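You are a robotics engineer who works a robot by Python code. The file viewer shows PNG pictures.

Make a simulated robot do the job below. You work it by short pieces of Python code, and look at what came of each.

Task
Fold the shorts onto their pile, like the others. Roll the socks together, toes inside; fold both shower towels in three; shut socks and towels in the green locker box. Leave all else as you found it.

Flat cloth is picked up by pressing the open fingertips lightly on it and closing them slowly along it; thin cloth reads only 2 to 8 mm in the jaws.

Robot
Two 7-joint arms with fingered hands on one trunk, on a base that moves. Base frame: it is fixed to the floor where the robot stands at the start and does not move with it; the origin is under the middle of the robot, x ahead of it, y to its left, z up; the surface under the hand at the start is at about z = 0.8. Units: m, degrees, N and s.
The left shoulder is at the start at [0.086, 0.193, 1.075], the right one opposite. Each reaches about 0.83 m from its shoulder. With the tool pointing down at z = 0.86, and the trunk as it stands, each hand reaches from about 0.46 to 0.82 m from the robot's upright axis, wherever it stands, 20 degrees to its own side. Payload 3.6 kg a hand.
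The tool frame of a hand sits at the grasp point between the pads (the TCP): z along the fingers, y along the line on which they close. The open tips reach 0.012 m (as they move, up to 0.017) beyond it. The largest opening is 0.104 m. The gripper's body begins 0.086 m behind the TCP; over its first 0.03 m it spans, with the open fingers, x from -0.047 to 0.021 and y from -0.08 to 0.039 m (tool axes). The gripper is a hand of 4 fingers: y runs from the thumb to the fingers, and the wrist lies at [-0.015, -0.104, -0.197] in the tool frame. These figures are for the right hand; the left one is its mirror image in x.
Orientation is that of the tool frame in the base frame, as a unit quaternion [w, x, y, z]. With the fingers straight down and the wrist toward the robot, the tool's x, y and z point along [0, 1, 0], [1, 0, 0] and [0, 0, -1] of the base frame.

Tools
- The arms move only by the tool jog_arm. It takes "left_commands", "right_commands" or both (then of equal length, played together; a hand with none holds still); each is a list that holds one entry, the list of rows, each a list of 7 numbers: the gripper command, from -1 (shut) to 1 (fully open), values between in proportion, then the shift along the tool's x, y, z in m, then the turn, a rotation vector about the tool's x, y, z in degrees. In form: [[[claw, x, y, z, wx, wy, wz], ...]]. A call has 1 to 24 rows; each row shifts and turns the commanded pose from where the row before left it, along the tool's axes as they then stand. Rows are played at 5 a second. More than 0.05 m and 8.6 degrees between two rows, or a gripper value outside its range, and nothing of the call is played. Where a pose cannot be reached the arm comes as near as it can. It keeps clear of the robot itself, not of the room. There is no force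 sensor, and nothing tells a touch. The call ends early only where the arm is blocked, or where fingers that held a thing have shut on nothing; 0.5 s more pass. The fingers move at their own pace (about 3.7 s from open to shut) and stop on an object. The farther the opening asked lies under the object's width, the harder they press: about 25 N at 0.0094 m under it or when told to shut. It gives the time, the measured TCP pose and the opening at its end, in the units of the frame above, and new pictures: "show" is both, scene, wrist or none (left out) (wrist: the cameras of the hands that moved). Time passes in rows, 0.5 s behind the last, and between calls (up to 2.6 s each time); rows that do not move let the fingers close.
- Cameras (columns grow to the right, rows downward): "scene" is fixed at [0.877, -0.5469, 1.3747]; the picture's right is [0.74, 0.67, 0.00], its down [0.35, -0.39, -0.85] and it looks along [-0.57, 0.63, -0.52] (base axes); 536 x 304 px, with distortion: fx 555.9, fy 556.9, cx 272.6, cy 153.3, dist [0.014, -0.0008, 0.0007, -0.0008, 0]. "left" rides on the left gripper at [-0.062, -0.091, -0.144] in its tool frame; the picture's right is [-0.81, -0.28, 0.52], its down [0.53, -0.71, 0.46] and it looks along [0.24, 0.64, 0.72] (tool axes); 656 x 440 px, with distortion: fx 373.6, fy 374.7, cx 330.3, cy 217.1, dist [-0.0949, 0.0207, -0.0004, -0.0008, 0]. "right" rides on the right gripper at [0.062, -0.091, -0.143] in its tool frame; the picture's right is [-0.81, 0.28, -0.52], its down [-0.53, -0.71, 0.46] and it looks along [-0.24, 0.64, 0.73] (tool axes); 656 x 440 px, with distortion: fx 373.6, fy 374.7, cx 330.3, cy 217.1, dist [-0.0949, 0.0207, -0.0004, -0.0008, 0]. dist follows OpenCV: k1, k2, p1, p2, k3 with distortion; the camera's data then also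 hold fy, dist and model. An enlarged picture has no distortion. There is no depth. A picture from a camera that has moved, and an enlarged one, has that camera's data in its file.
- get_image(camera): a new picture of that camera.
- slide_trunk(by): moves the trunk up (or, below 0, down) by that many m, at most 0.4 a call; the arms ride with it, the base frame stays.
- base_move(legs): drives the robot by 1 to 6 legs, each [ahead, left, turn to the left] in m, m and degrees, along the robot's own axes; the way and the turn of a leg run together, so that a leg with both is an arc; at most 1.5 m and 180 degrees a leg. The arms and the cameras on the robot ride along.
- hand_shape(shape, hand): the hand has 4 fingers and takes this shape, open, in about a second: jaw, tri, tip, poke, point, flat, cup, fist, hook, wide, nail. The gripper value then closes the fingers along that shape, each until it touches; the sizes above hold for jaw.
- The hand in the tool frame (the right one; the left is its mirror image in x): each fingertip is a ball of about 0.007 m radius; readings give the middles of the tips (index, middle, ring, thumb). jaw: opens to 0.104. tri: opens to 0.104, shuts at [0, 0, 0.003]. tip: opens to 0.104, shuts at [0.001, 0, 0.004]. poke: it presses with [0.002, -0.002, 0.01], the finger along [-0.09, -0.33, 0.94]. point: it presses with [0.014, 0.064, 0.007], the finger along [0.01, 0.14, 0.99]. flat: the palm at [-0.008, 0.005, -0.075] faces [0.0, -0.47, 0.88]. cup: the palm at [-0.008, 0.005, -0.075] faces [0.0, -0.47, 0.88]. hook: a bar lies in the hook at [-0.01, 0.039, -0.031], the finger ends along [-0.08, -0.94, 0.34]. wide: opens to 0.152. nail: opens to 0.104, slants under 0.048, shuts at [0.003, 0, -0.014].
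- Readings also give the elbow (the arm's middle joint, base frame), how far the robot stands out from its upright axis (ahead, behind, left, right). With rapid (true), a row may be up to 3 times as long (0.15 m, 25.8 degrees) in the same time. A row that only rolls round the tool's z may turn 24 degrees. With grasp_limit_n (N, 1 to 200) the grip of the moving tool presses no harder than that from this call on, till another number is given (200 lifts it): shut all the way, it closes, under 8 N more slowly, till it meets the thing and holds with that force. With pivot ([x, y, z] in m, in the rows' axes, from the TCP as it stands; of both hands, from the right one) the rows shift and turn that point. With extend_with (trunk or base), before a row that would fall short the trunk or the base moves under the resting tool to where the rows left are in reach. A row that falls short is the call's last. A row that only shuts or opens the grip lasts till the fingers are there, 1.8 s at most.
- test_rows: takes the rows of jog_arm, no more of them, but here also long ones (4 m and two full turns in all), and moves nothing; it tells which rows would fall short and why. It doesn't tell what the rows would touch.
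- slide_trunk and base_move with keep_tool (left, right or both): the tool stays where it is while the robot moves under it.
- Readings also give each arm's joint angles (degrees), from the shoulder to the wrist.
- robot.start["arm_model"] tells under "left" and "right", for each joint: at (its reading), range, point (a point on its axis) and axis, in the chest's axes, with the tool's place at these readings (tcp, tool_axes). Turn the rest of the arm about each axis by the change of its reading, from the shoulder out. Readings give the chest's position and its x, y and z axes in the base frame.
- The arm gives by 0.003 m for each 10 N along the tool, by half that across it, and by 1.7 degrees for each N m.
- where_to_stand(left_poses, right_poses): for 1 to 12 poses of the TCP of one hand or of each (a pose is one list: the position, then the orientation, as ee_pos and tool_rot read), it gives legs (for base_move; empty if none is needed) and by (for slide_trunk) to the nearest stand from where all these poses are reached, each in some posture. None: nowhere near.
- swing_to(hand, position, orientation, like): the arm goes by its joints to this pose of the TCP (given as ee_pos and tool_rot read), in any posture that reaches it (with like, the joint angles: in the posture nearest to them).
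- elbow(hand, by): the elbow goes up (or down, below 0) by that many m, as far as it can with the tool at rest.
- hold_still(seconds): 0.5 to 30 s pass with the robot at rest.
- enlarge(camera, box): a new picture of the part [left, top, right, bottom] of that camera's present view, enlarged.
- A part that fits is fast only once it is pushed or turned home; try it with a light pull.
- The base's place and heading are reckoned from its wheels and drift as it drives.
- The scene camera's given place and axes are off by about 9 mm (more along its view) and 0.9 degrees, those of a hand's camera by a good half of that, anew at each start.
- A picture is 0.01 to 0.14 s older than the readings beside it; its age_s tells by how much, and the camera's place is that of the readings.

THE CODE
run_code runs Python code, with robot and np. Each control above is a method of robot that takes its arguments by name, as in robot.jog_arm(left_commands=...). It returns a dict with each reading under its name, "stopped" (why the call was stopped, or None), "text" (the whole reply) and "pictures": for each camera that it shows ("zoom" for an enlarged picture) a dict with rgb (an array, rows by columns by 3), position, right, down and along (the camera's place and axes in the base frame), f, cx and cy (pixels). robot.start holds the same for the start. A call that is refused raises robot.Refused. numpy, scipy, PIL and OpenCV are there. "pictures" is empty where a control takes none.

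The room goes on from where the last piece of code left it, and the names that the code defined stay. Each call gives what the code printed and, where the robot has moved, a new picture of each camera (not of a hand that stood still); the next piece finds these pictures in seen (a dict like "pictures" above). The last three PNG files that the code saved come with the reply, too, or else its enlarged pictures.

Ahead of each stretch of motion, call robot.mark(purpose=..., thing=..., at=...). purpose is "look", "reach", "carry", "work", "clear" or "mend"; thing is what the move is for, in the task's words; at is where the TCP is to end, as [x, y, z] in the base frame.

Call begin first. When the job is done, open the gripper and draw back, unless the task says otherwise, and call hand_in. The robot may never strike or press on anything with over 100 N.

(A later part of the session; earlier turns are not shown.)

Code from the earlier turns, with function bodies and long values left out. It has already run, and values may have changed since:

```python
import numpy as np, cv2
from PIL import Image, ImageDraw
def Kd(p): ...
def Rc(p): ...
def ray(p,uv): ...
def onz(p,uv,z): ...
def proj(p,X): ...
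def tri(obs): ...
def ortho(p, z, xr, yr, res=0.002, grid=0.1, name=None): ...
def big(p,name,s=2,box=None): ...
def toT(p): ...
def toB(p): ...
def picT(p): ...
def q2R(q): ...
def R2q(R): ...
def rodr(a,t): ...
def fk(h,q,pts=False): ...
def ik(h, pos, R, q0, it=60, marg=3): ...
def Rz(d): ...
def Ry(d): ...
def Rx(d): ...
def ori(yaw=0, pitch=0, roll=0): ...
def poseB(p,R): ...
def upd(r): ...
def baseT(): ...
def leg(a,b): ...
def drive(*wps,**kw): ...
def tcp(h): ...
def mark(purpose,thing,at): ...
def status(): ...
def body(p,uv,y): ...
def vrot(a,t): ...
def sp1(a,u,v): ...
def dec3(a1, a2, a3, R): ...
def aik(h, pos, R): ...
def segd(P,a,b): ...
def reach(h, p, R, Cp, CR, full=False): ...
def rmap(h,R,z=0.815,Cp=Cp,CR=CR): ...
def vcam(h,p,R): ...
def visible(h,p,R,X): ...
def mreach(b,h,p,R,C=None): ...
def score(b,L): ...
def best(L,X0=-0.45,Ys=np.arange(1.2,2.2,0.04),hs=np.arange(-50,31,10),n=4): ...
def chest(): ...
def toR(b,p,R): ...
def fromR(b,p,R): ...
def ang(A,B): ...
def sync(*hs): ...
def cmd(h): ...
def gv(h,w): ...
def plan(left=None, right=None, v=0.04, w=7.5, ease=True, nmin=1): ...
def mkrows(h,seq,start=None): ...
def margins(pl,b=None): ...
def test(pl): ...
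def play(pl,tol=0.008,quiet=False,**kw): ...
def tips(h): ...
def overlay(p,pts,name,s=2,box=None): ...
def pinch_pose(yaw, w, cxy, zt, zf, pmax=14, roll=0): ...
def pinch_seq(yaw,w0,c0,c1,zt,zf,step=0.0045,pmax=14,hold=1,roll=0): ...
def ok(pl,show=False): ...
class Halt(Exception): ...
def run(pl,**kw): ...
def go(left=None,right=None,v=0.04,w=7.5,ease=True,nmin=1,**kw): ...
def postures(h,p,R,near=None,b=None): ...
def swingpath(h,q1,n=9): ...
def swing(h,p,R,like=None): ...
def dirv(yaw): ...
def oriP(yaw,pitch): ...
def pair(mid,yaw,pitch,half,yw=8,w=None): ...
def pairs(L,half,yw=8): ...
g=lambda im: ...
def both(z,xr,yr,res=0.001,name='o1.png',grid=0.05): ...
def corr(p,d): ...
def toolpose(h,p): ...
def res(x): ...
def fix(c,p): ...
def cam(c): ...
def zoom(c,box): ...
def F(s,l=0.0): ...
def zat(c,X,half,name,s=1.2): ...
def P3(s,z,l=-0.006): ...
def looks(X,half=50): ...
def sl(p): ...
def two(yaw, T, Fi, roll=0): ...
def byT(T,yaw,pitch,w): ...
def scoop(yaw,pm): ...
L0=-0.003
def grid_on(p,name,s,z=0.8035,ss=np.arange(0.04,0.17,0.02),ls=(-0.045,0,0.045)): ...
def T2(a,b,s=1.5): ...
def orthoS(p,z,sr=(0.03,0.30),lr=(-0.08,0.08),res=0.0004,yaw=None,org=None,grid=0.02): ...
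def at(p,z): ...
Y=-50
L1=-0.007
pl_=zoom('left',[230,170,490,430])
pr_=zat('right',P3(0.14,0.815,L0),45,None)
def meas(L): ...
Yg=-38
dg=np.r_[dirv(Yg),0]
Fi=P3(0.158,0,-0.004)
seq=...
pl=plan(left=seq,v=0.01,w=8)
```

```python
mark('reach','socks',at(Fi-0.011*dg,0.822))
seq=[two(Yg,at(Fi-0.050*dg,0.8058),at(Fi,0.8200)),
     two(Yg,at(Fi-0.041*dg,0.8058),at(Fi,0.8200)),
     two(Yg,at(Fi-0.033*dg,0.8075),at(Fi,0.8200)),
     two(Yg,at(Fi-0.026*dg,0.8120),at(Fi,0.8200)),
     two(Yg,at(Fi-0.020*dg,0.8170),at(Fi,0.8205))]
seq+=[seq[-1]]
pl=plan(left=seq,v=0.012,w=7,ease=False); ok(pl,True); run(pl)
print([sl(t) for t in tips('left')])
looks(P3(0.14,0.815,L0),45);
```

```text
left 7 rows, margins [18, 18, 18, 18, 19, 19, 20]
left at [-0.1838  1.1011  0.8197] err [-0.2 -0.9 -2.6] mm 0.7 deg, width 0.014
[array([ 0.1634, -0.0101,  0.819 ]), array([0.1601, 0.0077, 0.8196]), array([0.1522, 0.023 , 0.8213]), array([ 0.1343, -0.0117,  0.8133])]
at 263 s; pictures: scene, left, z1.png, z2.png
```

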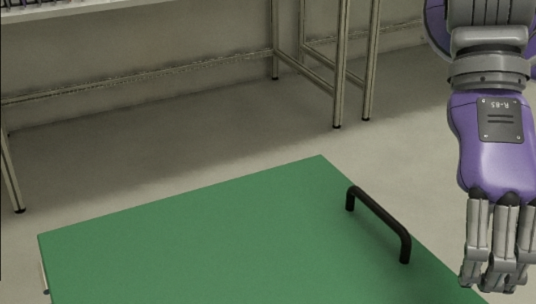

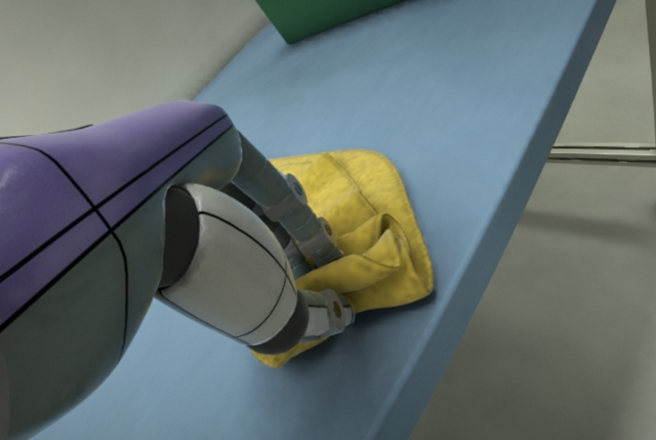

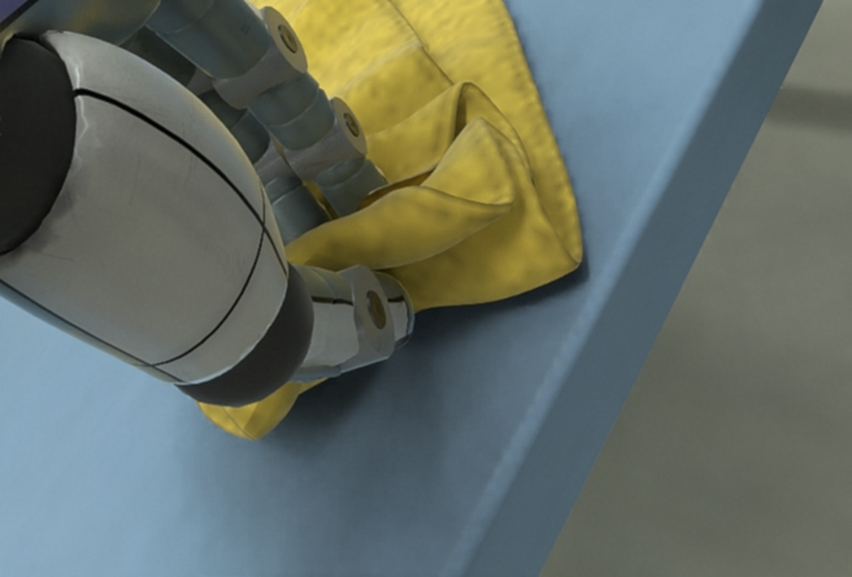

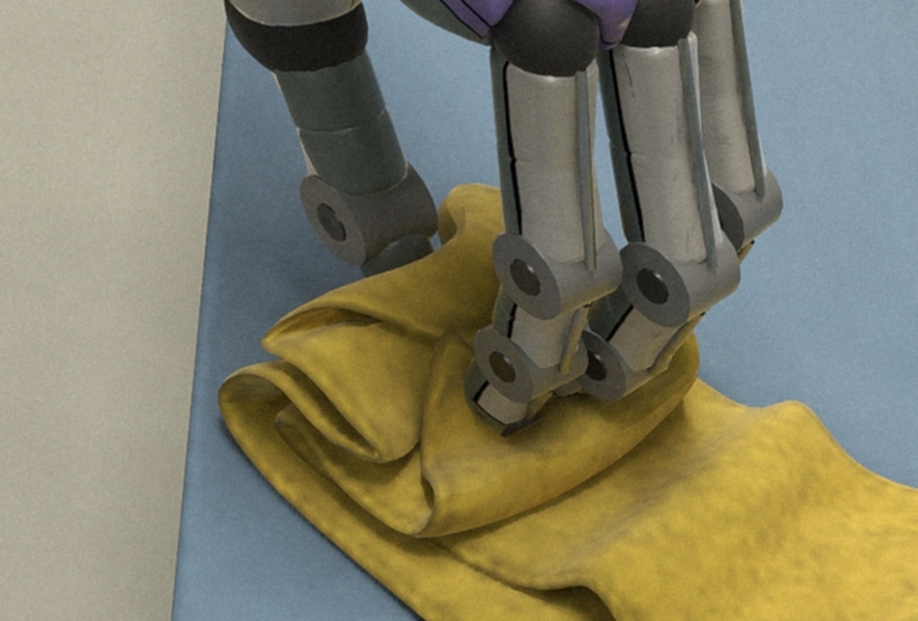

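```python
W=0.003
way=[(0.150,-0.006,0.827,0,-37),(0.157,-0.003,0.838,-12,-34),(0.175,0.005,0.849,-28,-29),(0.196,0.015,0.846,-41,-23),(0.207,0.020,0.835,-47,-20),(0.209,0.021,0.828,-48,-19)]
mark('work','socks',P3(0.209,0.828,0.021))
seq=[(P3(s,z,l),ori(y,p),W) for s,l,z,p,y in way]
pl=plan(left=seq,v=0.015,w=7); ok(pl,True); run(pl)
print([sl(t) for t in tips('left')])
looks(P3(0.2,0.815,0.015),50);
```

```text
left 11 rows, margins [21, 23, 26, 31, 37, 40, 37, 35, 34, 27, 26]
left at [-0.124   1.0692  0.8251] err [ 0.5 -0.5 -2.9] mm 0.5 deg, width 0.0078
[array([0.2161, 0.0176, 0.8147]), array([0.2067, 0.0325, 0.8167]), array([0.1978, 0.046 , 0.8205]), array([0.2029, 0.0171, 0.8313])]
at 267 s; pictures: scene, left, z1.png, z2.png
```

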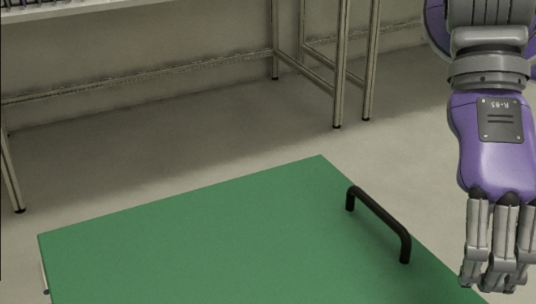

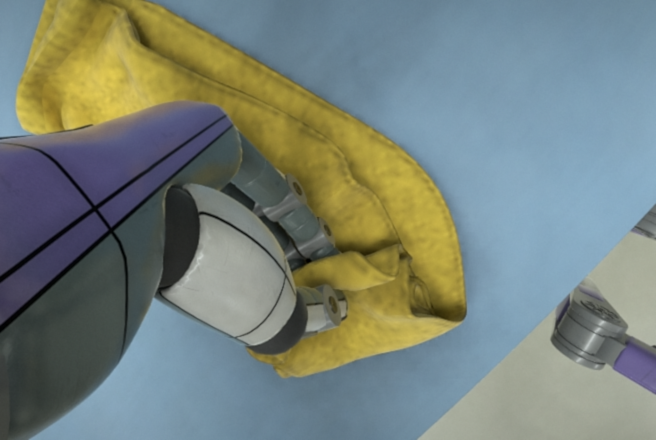

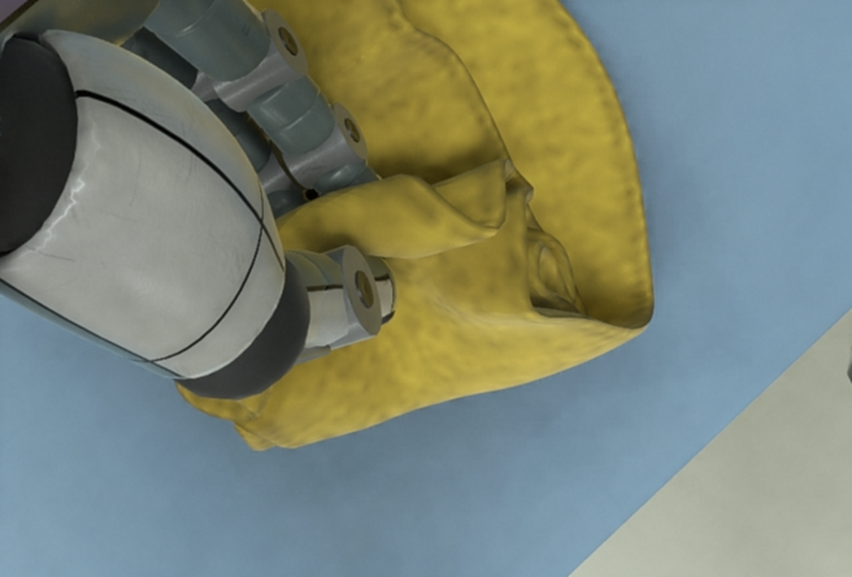

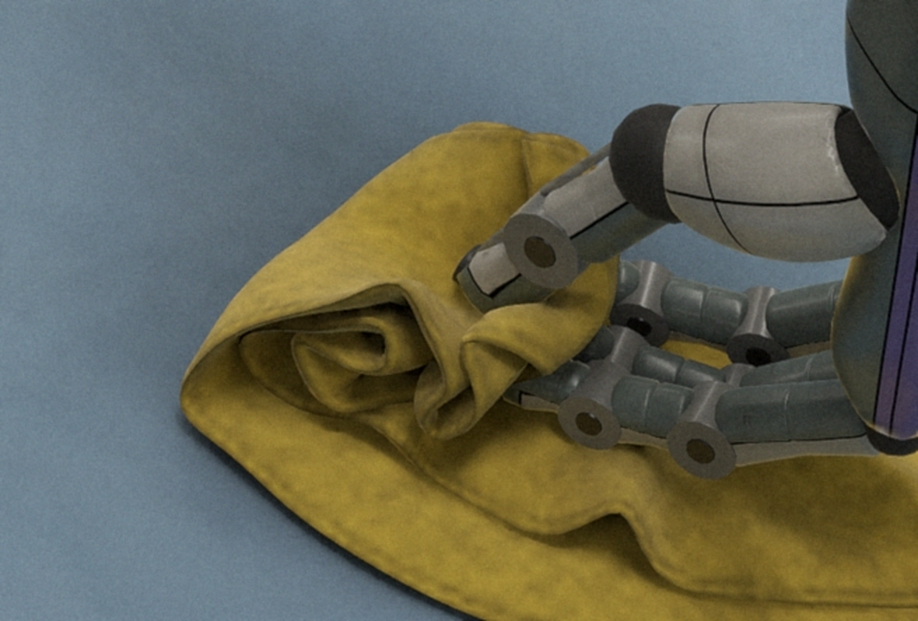

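```python
Yr=-19; dr=np.r_[dirv(Yr),0]
T0=tips('left')[3].copy()
mark('work','socks',at(T0+0.03*dr,0.836))
seq=[two(Yr,at(T0+0.003*dr,0.8320),at(T0+0.024*dr,0.8160)),
     two(Yr,at(T0+0.006*dr,0.8280),at(T0+0.038*dr,0.8165)),
     two(Yr,at(T0+0.008*dr,0.8240),at(T0+0.056*dr,0.8210)),
     two(Yr,at(T0+0.008*dr,0.8220),at(T0+0.056*dr,0.8430))]
pl=plan(left=seq,v=0.01,w=7); ok(pl,True); run(pl)
print([sl(t) for t in tips('left')]); print(tips('left'))
looks(P3(0.205,0.815,0.018),50);
```

```text
left 12 rows, margins [29, 34, 39, 42, 44, 48, 43, 38, 33, 29, 26, 24]
left at [-0.102   1.0616  0.835 ] err [ 0.4 -0.7 -0.8] mm 0.5 deg, width 0.0374
[array([0.2538, 0.0428, 0.8412]), array([0.2438, 0.0567, 0.8419]), array([0.2339, 0.0712, 0.847 ]), array([0.2087, 0.0205, 0.8199])]
[[-0.0801  1.0471  0.8412]
 [-0.075   1.0635  0.8419]
 [-0.0694  1.0801  0.847 ]
 [-0.1251  1.0697  0.8199]]
at 271 s; pictures: scene, left, z1.png, z2.png
```

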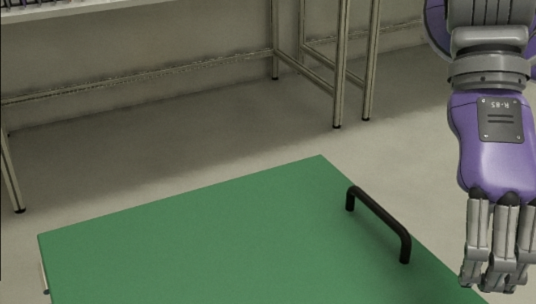

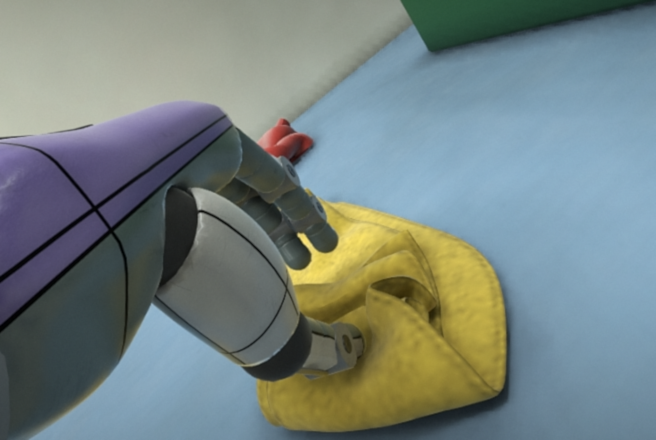

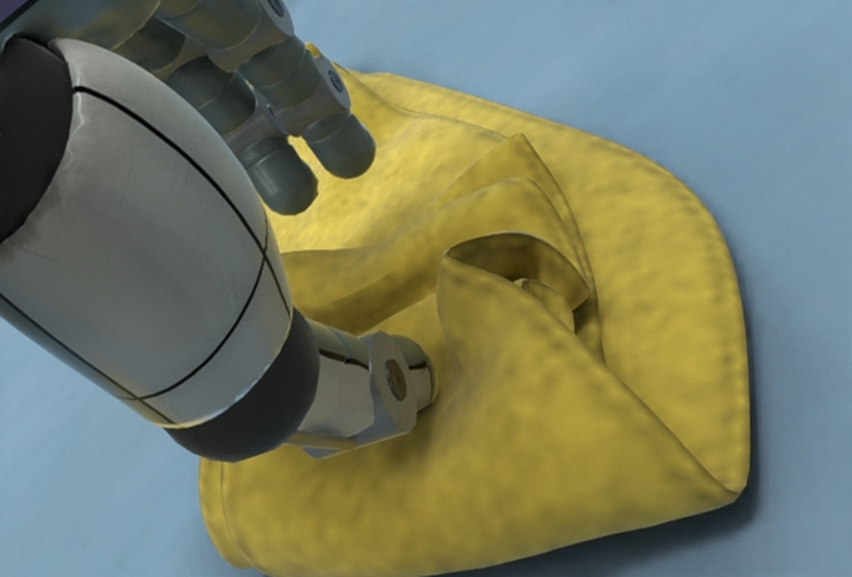

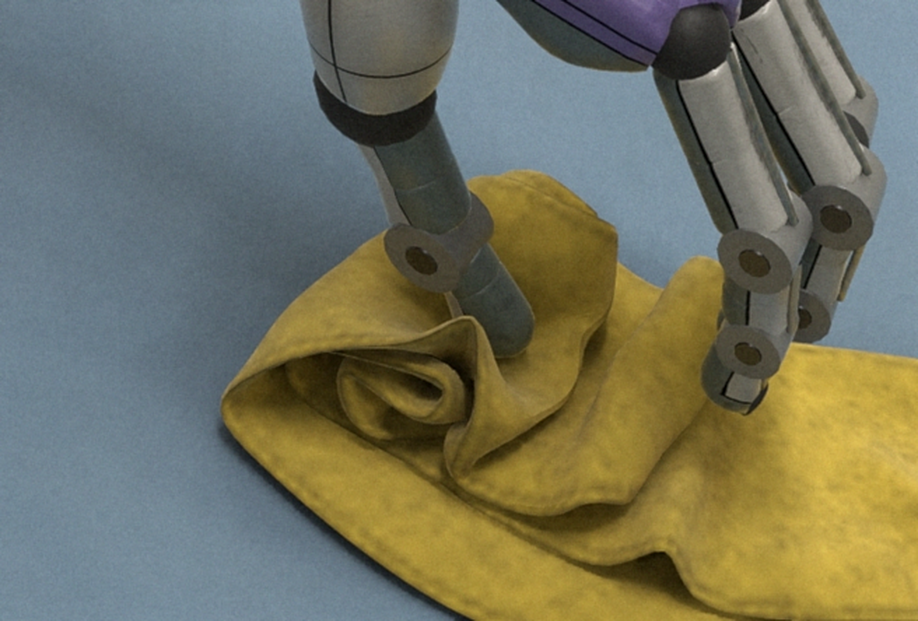

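```python
pl_=zoom('left',[230,170,490,430]); pr_=zat('right',P3(0.205,0.815,0.018),50,None)
meas([('rear fold R',(740,495),(222,408)),('top R',(445,255),(472,318)),('front bottom R',(590,300),(455,472)),('toe fold R',(522,135),(628,502)),('rear L',(205,520),(515,172))])
for z in (0.808,0.814,0.82): print(z,np.round(onz(pl_,np.array((450,573))/1.3,z),4))
zr=zat('right',[-0.04,1.06,0.81],85,None)
Image.fromarray(np.hstack([orthoS(cam('left'),0.812,sr=(-0.2,0.12),lr=(0.97,1.16),yaw=0,org=(0,0)),orthoS(zr,0.808,sr=(-0.2,0.12),lr=(0.97,1.16),yaw=0,org=(0,0))])).save('o1.png')
```

```text
rear fold R [ 0.2001 -0.0416  0.805 ] [-0.18   1.039  0.805] [0.0019 0.0019]
top R [ 0.2194 -0.0011  0.8383] [-0.136  1.048  0.838] [0.0011 0.0011]
front bottom R [ 0.233  -0.0092  0.8071] [-0.134  1.032  0.807] [0.0019 0.0019]
toe fold R [0.2643 0.0068 0.8258] [-0.102  1.017  0.826] [0.0019 0.0019]
rear L [0.1718 0.0554 0.8168] [-0.119  1.12   0.817] [0.0009 0.0009]
0.808 [-0.1612  1.081   0.808 ]
0.814 [-0.1661  1.0794  0.814 ]
0.82 [-0.1711  1.0778  0.82  ]
at 272 s; pictures: o1.png
```

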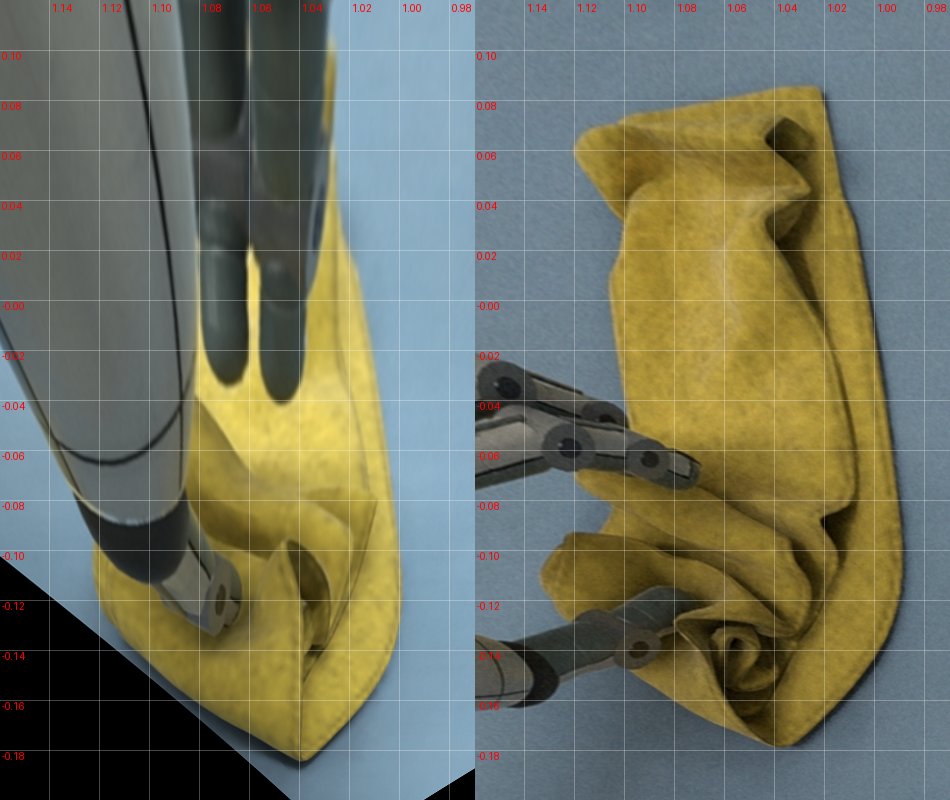

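```python
sync('left')
Yg=-27; dg=np.r_[dirv(Yg),0]
Fi=np.array([-0.111,1.060,0])
T0=tips('left')[3].copy()
mark('reach','socks',at(Fi-0.015*dg,0.817))
seq=[two(-21,at(T0,0.8290),at(Fi+0.014*dg,0.8380)),
     two(-24,at(Fi-0.028*dg,0.8400),at(Fi+0.004*dg,0.8290)),
     two(-26,at(Fi-0.050*dg,0.8380),at(Fi,0.8250)),
     two(Yg,at(Fi-0.068*dg,0.8220),at(Fi,0.8230)),
     two(Yg,at(Fi-0.068*dg,0.8065),at(Fi,0.8230))]
pl=plan(left=seq,v=0.012,w=8); ok(pl,True); run(pl)
seq=[two(Yg,at(Fi-r*dg,z),at(Fi,0.8228)) for r,z in ((0.058,0.8062),(0.048,0.8062),(0.039,0.8068),(0.031,0.8085),(0.024,0.8115))]
seq+=[seq[-1]]
pl=plan(left=seq,v=0.012,w=7,ease=False); ok(pl,True); run(pl)
print(tips('left'))
looks([-0.125,1.065,0.815],50);
```

```text
left 17 rows, margins [24, 24, 24, 25, 28, 32, 38, 44, 45, 46, 45, 42, 37, 33, 29, 24, 23]
left at [-0.142   1.0754  0.8205] err [ 0.1 -0.5  2.3] mm 0.4 deg, width 0.053
left 9 rows, margins [23, 23, 23, 23, 23, 23, 23, 23, 24]
left at [-0.1232  1.0666  0.8185] err [-0.   0.4 -1.8] mm 0.4 deg, width 0.0168
[[-0.114   1.0547  0.8225]
 [-0.1047  1.0699  0.8229]
 [-0.0999  1.0867  0.8242]
 [-0.1294  1.0688  0.8137]]
at 278 s; pictures: scene, left, z1.png, z2.png
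```

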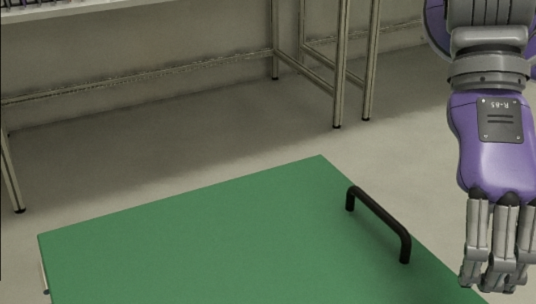

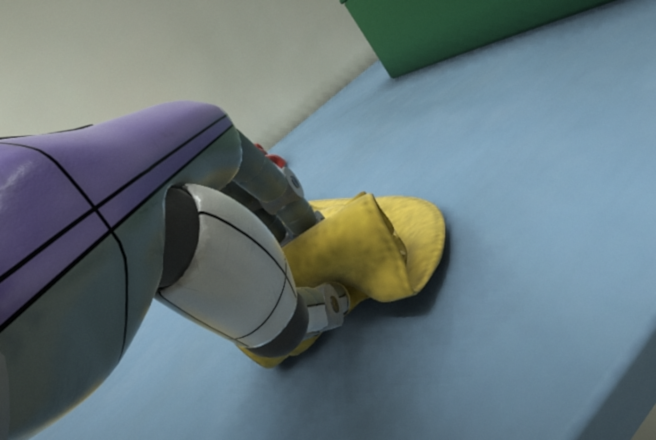

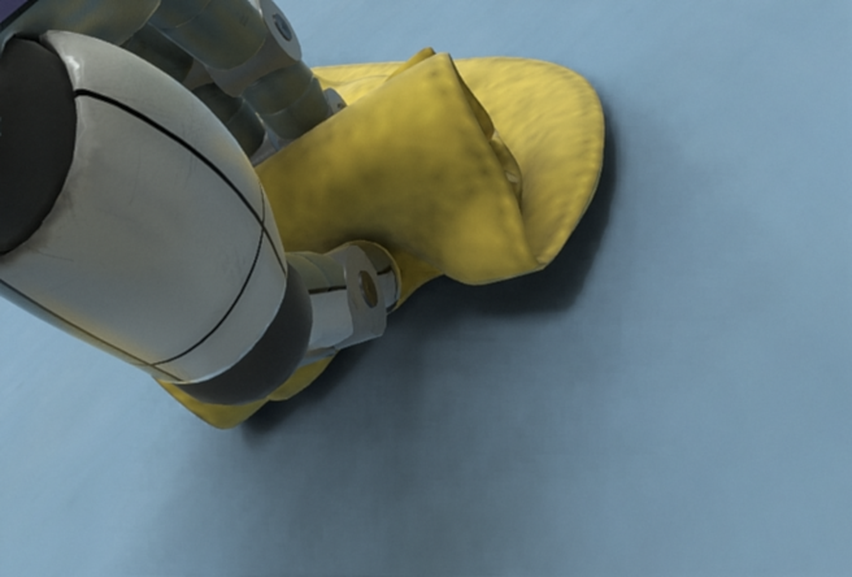

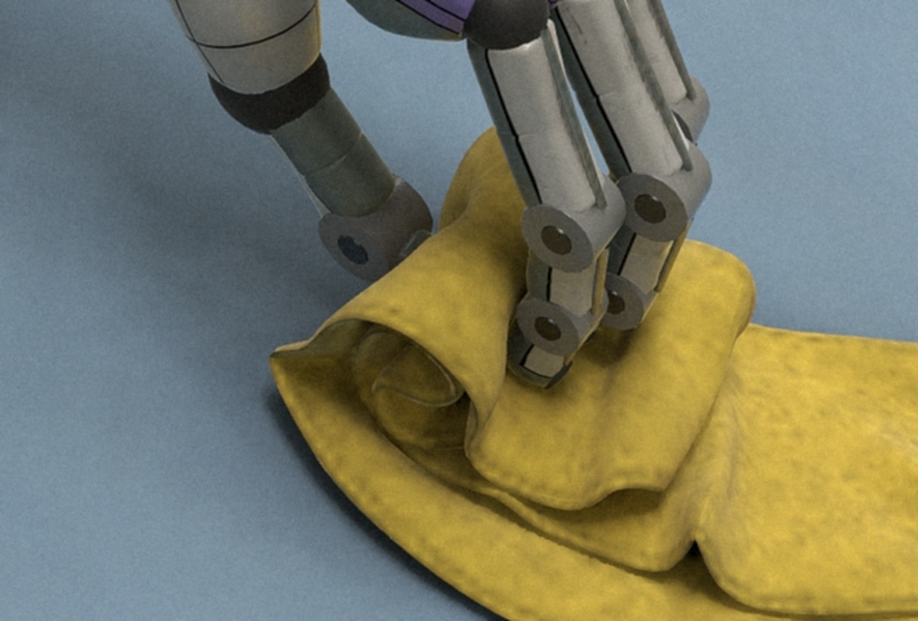

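```python
W=0.007
way=[(-0.122,1.066,0.832,10,-24),(-0.117,1.064,0.852,-16,-17),(-0.108,1.061,0.864,-38,-9),(-0.100,1.059,0.864,-50,-4)]
mark('work','socks',[-0.066,1.056,0.829])
seq=[(np.array([x,y,z]),ori(yw,p),W) for x,y,z,p,yw in way]
pl=plan(left=seq,v=0.015,w=8); ok(pl,True); run(pl)
print(tips('left'))
looks([-0.1,1.06,0.84],55);
```

```text
left 12 rows, margins [24, 25, 28, 32, 38, 44, 40, 37, 35, 31, 23, 18]
left at [-0.0997  1.0592  0.8627] err [ 0.3  0.2 -1.3] mm 0.5 deg, width 0.0137
[[-0.0951  1.0538  0.8517]
 [-0.0924  1.0695  0.8517]
 [-0.0913  1.0867  0.8547]
 [-0.1056  1.0602  0.8683]]
at 281 s; pictures: scene, left, z1.png, z2.png
```

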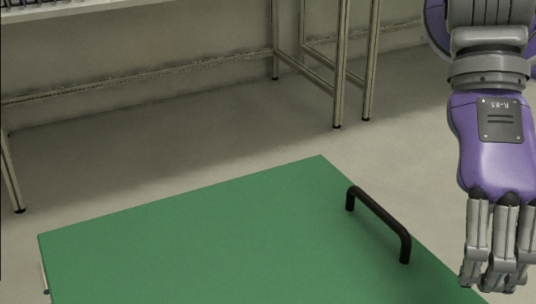

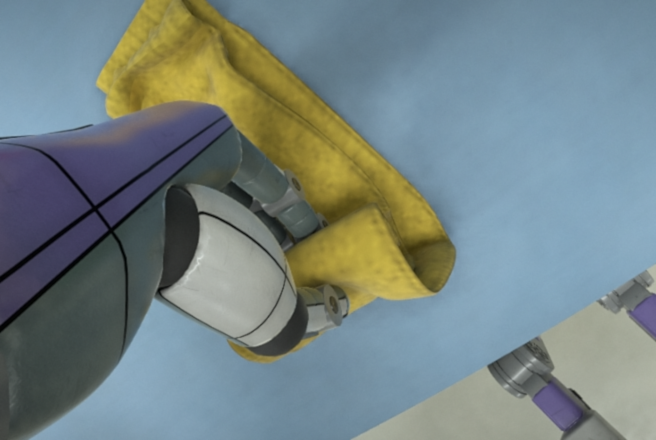

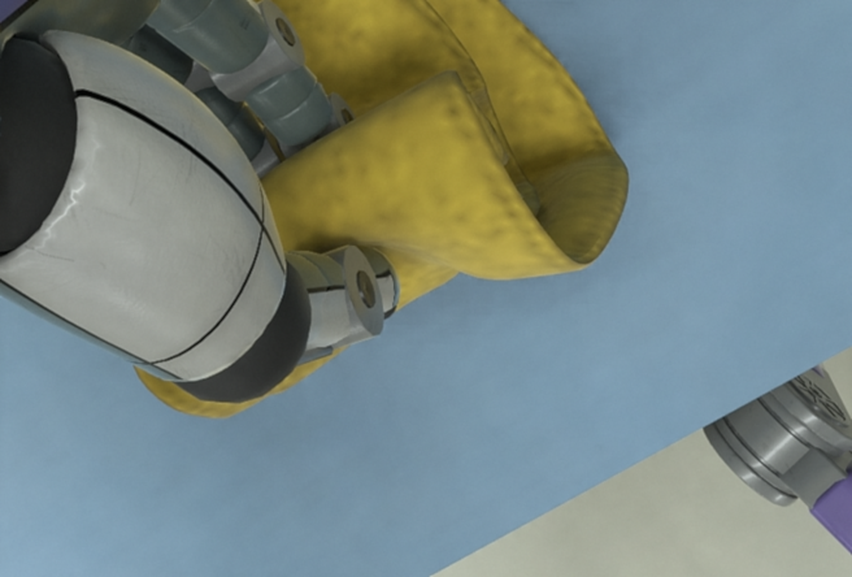

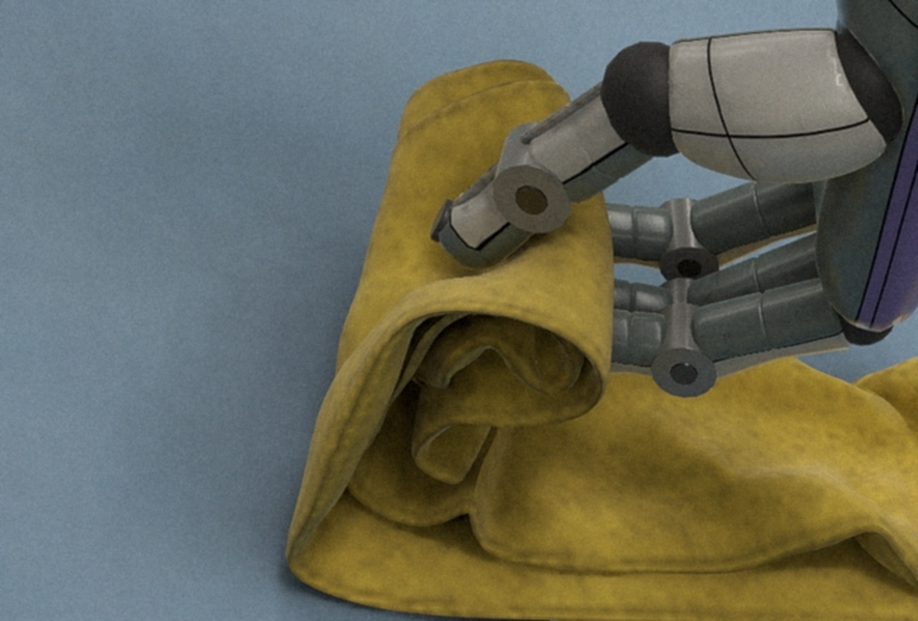

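```python
way=[(-0.086,1.057,0.852,-51,-1),(-0.072,1.056,0.839,-50,1),(-0.064,1.056,0.831,-49,2)]
seq=[(np.array([x,y,z]),ori(yw,p),W) for x,y,z,p,yw in way]
pl=plan(left=seq,v=0.012,w=8); ok(pl,True); run(pl)
print(tips('left'))
looks([-0.065,1.056,0.82],55);
```

```text
left 6 rows, margins [17, -99, -99, -99, -99, -99]
TEST: left hand would fall short: row 2, 3, 4, 5 (row 2: the arm is stretched; short by 0.004 m and 1.0 degrees; the last pose is in reach with the trunk moved by -0.15 m; with extend_with the robot looks for a place from which the rows are in reach)
left fingertips at the last pose, as now bent (base frame): [[1.007, -0.305, 0.818], [1.023, -0.31, 0.818], [1.039, -0.316, 0.822], [1.016, -0.296, 0.835]]
left 6 rows, margins [17, -99, -99, -99, -99, -99]
TEST: left hand would fall short: row 2, 3, 4, 5 (row 2: the arm is stretched; short by 0.004 m and 1.0 degrees; the last pose is in reach with the trunk moved by -0.15 m; with extend_with the robot looks for a place from which the rows are in reach)
left fingertips at the last pose, as now bent (base frame): [[1.007, -0.305, 0.818], [1.023, -0.31, 0.818], [1.039, -0.316, 0.822], [1.016, -0.296, 0.835]]
Traceback (most recent call last):
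  File "code132", line 3, in <module>
    pl=plan(left=seq,v=0.012,w=8); ok(pl,True); run(pl)
                                                ~~~^^^^
Halt: not in reach; nothing moved
at 281 s; pictures: scene
```

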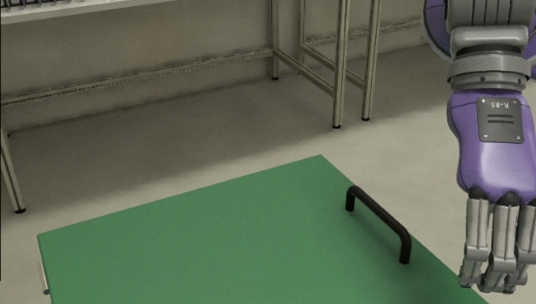

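```python
import inspect
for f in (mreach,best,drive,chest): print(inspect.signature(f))
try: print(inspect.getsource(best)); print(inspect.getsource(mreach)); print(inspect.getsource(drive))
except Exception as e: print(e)
L=[('left',np.array(p),ori(y,pt)) for p,y,pt in [((-0.1,1.059,0.864),-4,-50),((-0.064,1.056,0.831),2,-49),((-0.095,1.056,0.818),3,25),((-0.01,1.06,0.835),5,-50),((-0.04,1.06,0.82),5,25),((0.05,1.063,0.835),5,-42)]]
C=chest()
for X0 in (-0.637,-0.58,-0.55,-0.52,-0.49):
  for Y0,h in ((0.91,13.8),(0.86,13.8),(0.86,0),(0.80,13.8)):
    print(X0,Y0,h,[round(mreach((X0,Y0,h),hh,p,R,C)) for hh,p,R in L])
```

```text
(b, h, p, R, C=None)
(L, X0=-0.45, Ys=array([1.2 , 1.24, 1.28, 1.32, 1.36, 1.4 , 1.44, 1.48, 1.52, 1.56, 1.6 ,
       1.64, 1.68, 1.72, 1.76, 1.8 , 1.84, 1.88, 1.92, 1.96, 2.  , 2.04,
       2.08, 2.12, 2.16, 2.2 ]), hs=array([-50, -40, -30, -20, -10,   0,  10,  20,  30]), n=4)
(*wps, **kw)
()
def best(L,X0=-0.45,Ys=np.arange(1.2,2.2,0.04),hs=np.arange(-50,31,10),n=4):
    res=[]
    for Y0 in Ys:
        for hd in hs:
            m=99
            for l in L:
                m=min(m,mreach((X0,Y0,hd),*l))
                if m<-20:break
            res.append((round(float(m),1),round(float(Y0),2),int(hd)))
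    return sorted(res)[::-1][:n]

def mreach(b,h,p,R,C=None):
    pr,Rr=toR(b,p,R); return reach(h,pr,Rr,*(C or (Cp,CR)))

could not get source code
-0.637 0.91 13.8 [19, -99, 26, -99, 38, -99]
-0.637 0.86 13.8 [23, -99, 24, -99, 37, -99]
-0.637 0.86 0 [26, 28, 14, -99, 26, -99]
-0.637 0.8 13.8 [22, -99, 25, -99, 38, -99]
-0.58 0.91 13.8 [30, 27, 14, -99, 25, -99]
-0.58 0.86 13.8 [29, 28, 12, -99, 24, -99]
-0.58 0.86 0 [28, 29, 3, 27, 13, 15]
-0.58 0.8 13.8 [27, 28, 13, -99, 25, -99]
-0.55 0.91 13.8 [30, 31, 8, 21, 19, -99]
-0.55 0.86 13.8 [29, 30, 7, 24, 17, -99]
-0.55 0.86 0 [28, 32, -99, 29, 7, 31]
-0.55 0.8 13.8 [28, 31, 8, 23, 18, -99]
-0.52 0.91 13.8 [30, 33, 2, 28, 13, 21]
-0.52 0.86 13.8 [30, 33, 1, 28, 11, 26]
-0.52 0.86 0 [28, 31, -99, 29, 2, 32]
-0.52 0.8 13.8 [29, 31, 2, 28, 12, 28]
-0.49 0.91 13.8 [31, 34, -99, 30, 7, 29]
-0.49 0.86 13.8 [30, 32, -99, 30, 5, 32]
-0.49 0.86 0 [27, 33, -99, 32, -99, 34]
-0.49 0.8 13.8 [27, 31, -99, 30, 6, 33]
at 281 s; pictures: none, as the robot has not moved
```

```python
mark('work','socks',[-0.064,1.056,0.831])
r=robot.base_move(legs=[[0.085,0,0]],keep_tool='left'); upd(r); print(r['stopped']); status()
sync('left','right')
seq=[(np.array([x,y,z]),ori(yw,p),W) for x,y,z,p,yw in way]
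pl=plan(left=seq,v=0.012,w=8); ok(pl,True); run(pl)
print(tips('left'))
looks([-0.065,1.056,0.82],55);
```

```text
None
t 283.4 base [-0.5563  0.933  13.9   ] chest [-0.4923  0.9494  1.087 ] trunk [-0.306, 0.231]
left [-0.1008  1.0587  0.8623] z [-0.7648  0.0452 -0.6426] y [ 0.6413 -0.041  -0.7662] w 0.0137 q [114.5, 12.9, -76.3, 75.0, 87.3, -108.0, 44.8] elb [-0.2345  1.2555  1.032 ]
right [-0.0349  0.7547  1.0407] z [ 0.0013 -0.0016 -1.    ] y [ 0.538   0.8429 -0.0006] w 0.0593 q [146.8, 79.1, -85.0, 107.7, 110.5, -78.3, -11.1] elb [-0.2799  0.4941  1.112 ]
left 6 rows, margins [30, 29, 29, 29, 29, 29]
left at [-0.064   1.0554  0.831 ] err [-0.  -0.6  0. ] mm 0.3 deg, width 0.0137
[[-0.0588  1.0507  0.82  ]
 [-0.0576  1.0665  0.8202]
 [-0.0591  1.0833  0.8244]
 [-0.0701  1.0558  0.8365]]
at 286 s; pictures: scene, right, left, z1.png, z2.png
```

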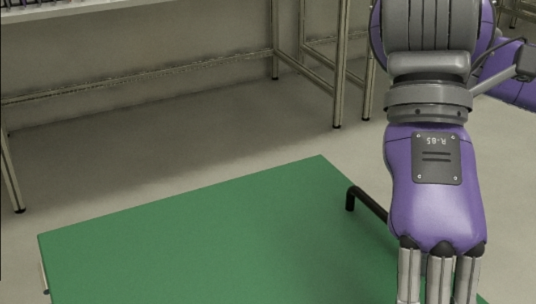

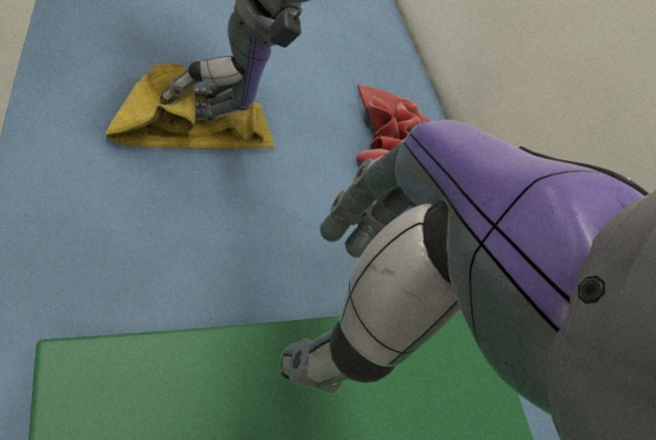

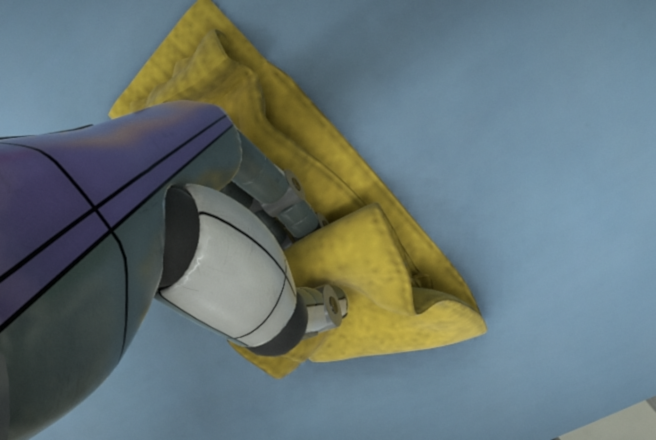

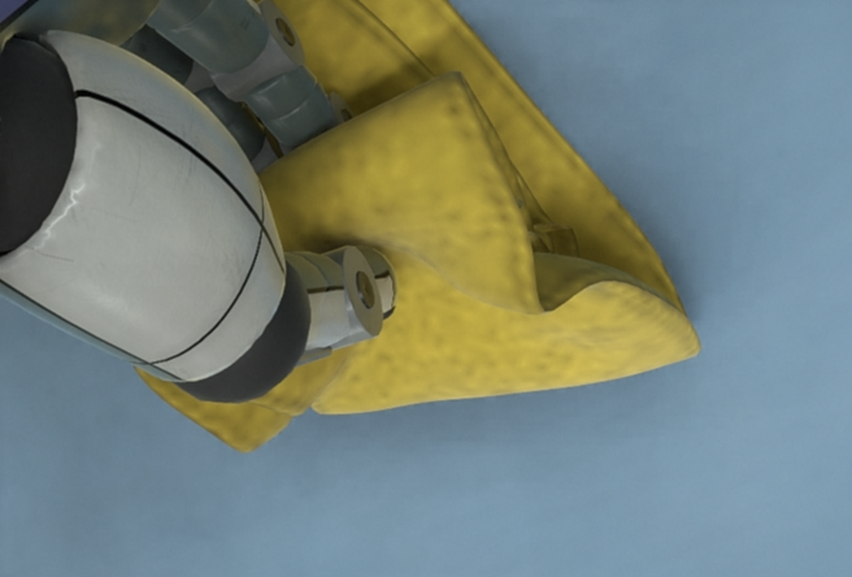

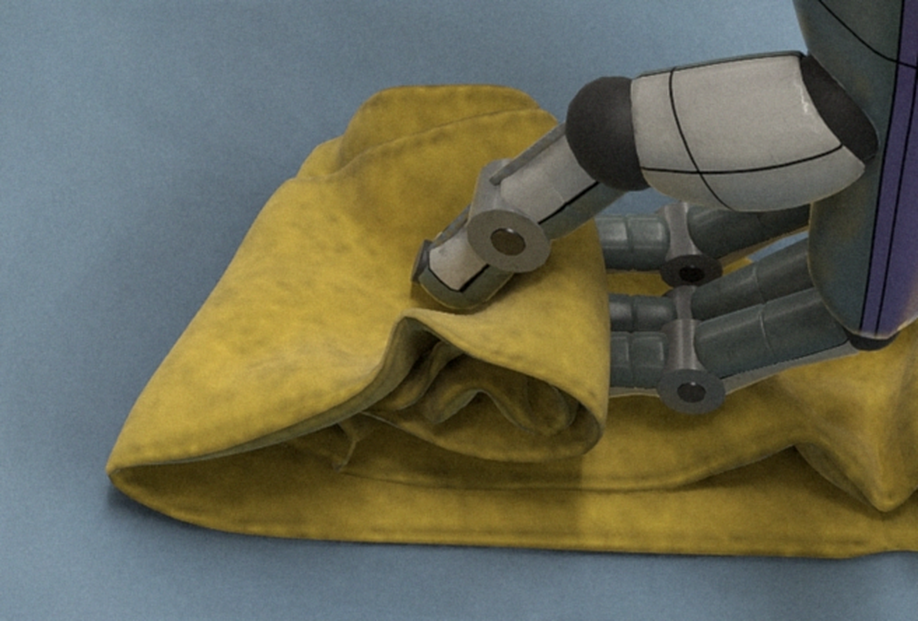

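```python
Yr=3; dr=np.r_[dirv(Yr),0]
T0=tips('left')[3].copy()
mark('work','socks',at(T0+0.05*dr,0.84))
seq=[two(Yr,at(T0+0.002*dr,0.8380),at(T0+0.028*dr,0.8180)),
     two(Yr,at(T0+0.005*dr,0.8360),at(T0+0.046*dr,0.8185)),
     two(Yr,at(T0+0.012*dr,0.8330),at(T0+0.064*dr,0.8240)),
     two(Yr,at(T0+0.026*dr,0.8310),at(T0+0.076*dr,0.8450))]
pl=plan(left=seq,v=0.01,w=7); ok(pl,True); run(pl)
print(tips('left'))
looks([-0.055,1.056,0.82],55);
```

```text
left 11 rows, margins [31, 35, 37, 38, 41, 41, 40, 35, 31, 27, 26]
left at [-0.0205  1.0577  0.8424] err [-0.2 -0.7  1. ] mm 0.3 deg, width 0.0363
[[ 0.0067  1.0531  0.8464]
 [ 0.0051  1.07    0.8474]
 [ 0.0035  1.0868  0.8495]
 [-0.0455  1.0565  0.8312]]
at 289 s; pictures: scene, left, z1.png, z2.png
```

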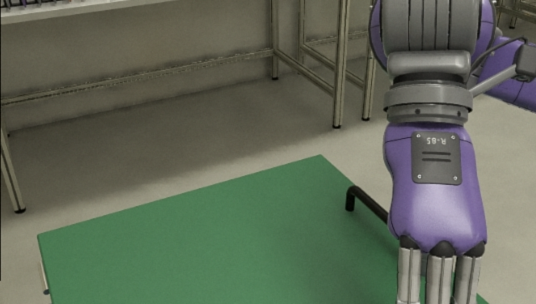

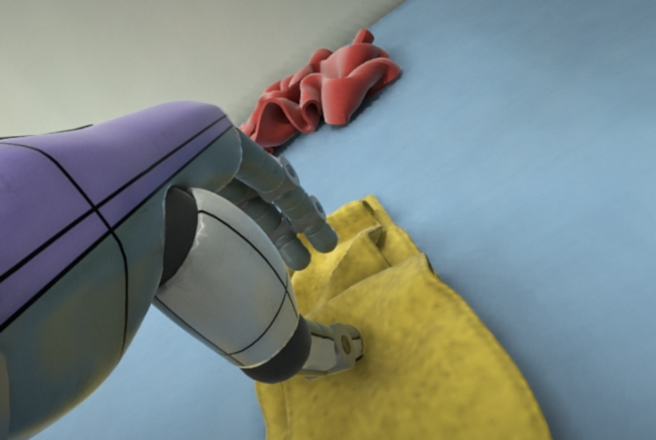

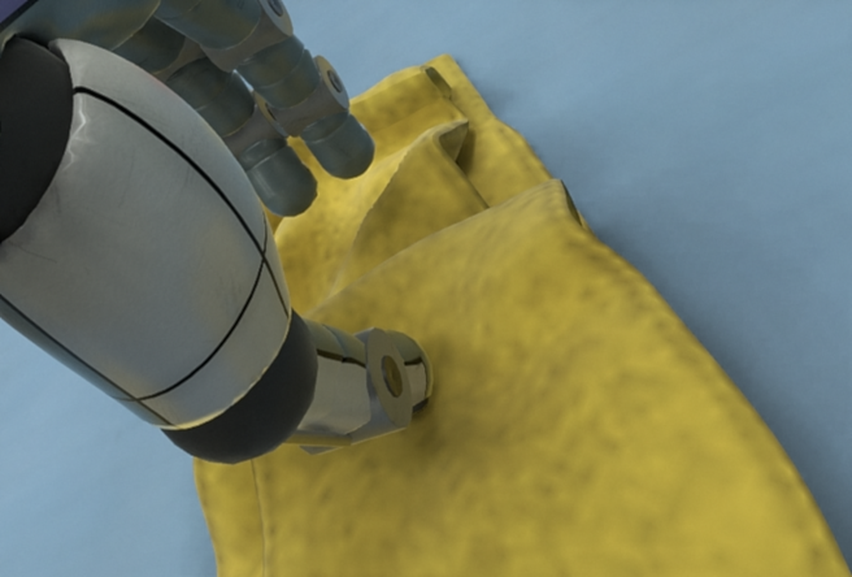

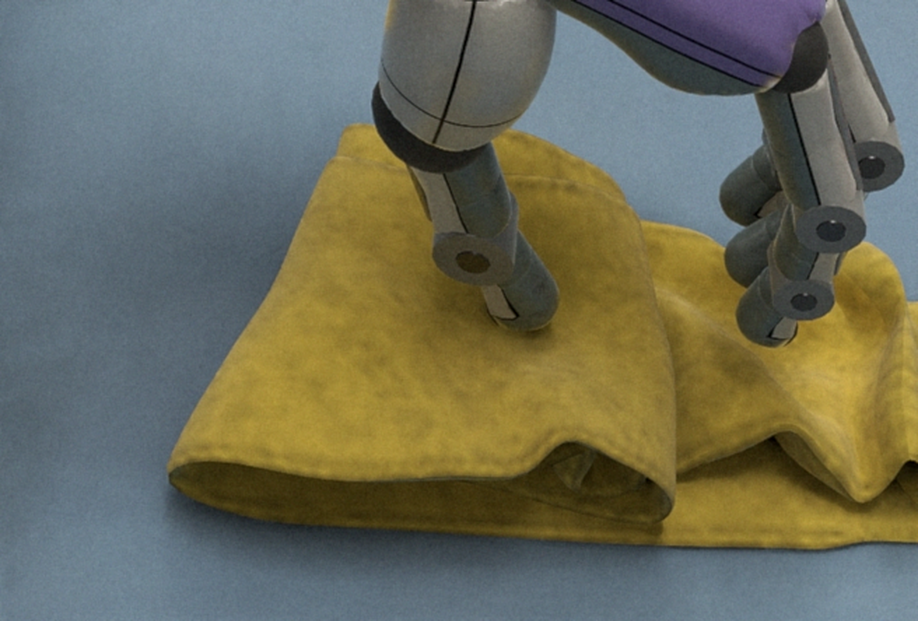

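```python
sync('left')
Yg=0; dg=np.r_[dirv(Yg),0]
Fi=np.array([-0.018,1.056,0])
T0=tips('left')[3].copy()
mark('reach','socks',at(Fi-0.014*dg,0.822))
seq=[two(2,at(T0-0.004*dg,0.8390),at(Fi+0.013*dg,0.8380)),
     two(Yg,at(Fi-0.050*dg,0.8380),at(Fi+0.002*dg,0.8270)),
     two(Yg,at(Fi-0.060*dg,0.8280),at(Fi,0.8235)),
     two(Yg,at(Fi-0.060*dg,0.8150),at(Fi,0.8235))]
pl=plan(left=seq,v=0.012,w=8); ok(pl,True); run(pl)
looks([-0.055,1.056,0.82],55);
seq=[two(Yg,at(Fi-r*dg,z),at(Fi,0.8238)) for r,z in ((0.051,0.8145),(0.042,0.8145),(0.033,0.8148),(0.025,0.8155))]
seq+=[seq[-1]]
print(tips('left'))
```

```text
left 8 rows, margins [27, 31, 36, 39, 37, 32, 26, 24]
left at [-0.0487  1.0556  0.8274] err [-0.1 -0.4  4.6] mm 0.4 deg, width 0.046
[[-0.0182  1.0498  0.828 ]
 [-0.0176  1.0661  0.828 ]
 [-0.0182  1.0833  0.8312]
 [-0.0779  1.0566  0.82  ]]
at 291 s; pictures: scene, left, z1.png, z2.png
```

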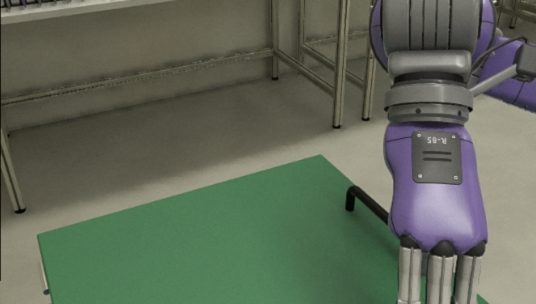

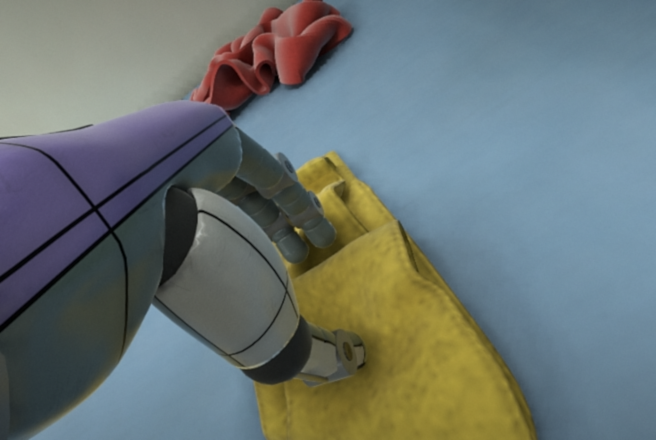

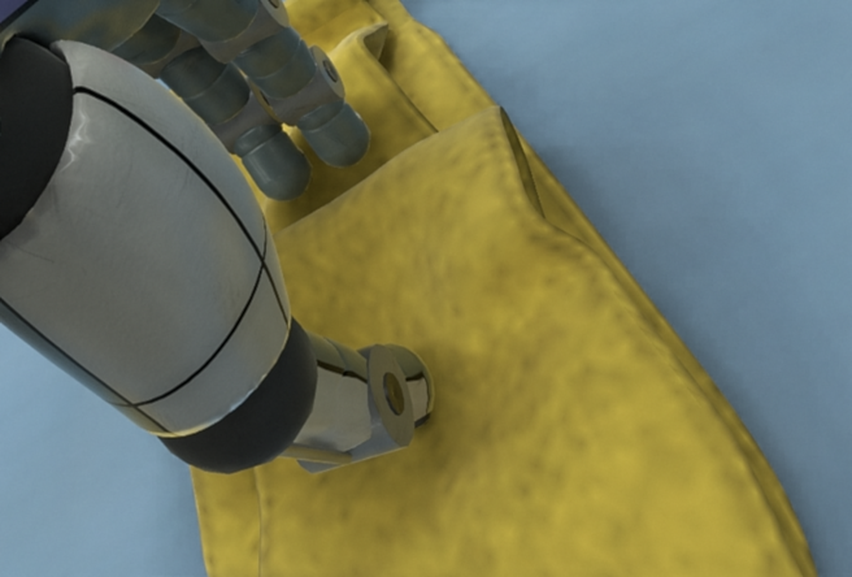

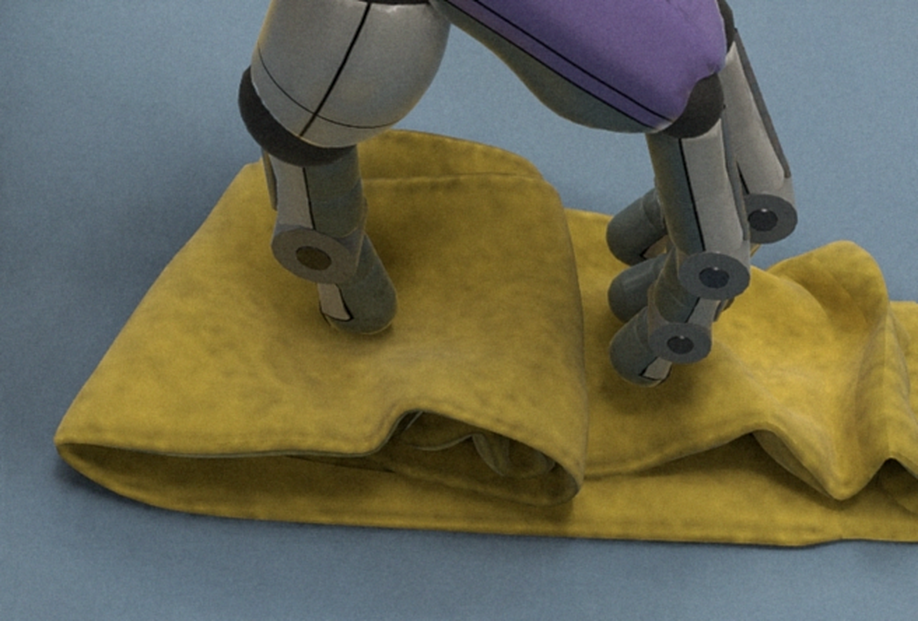

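```python
sync('left')
Tt=np.array([-0.080,1.056,0.8180])
mark('reach','socks',[-0.068,1.056,0.823])
seq=[two(Yg,Tt,[x,1.056,z]) for x,z in ((-0.021,0.8195),(-0.030,0.8170),(-0.039,0.8170),(-0.048,0.8180),(-0.056,0.8195),(-0.059,0.8205))]
seq+=[seq[-1]]
pl=plan(left=seq,v=0.012,w=8,ease=False); ok(pl,True); run(pl)
print(tips('left'))
looks([-0.07,1.056,0.82],55);
```

```text
left 8 rows, margins [28, 29, 28, 28, 26, 25, 22, 19]
left at [-0.07    1.0562  0.8235] err [0.2 0.2 0.7] mm 0.4 deg, width 0.0125
[[-0.0577  1.0497  0.8215]
 [-0.0566  1.0669  0.8217]
 [-0.0619  1.084   0.824 ]
 [-0.0808  1.0554  0.8208]]
at 295 s; pictures: scene, left, z1.png, z2.png
```

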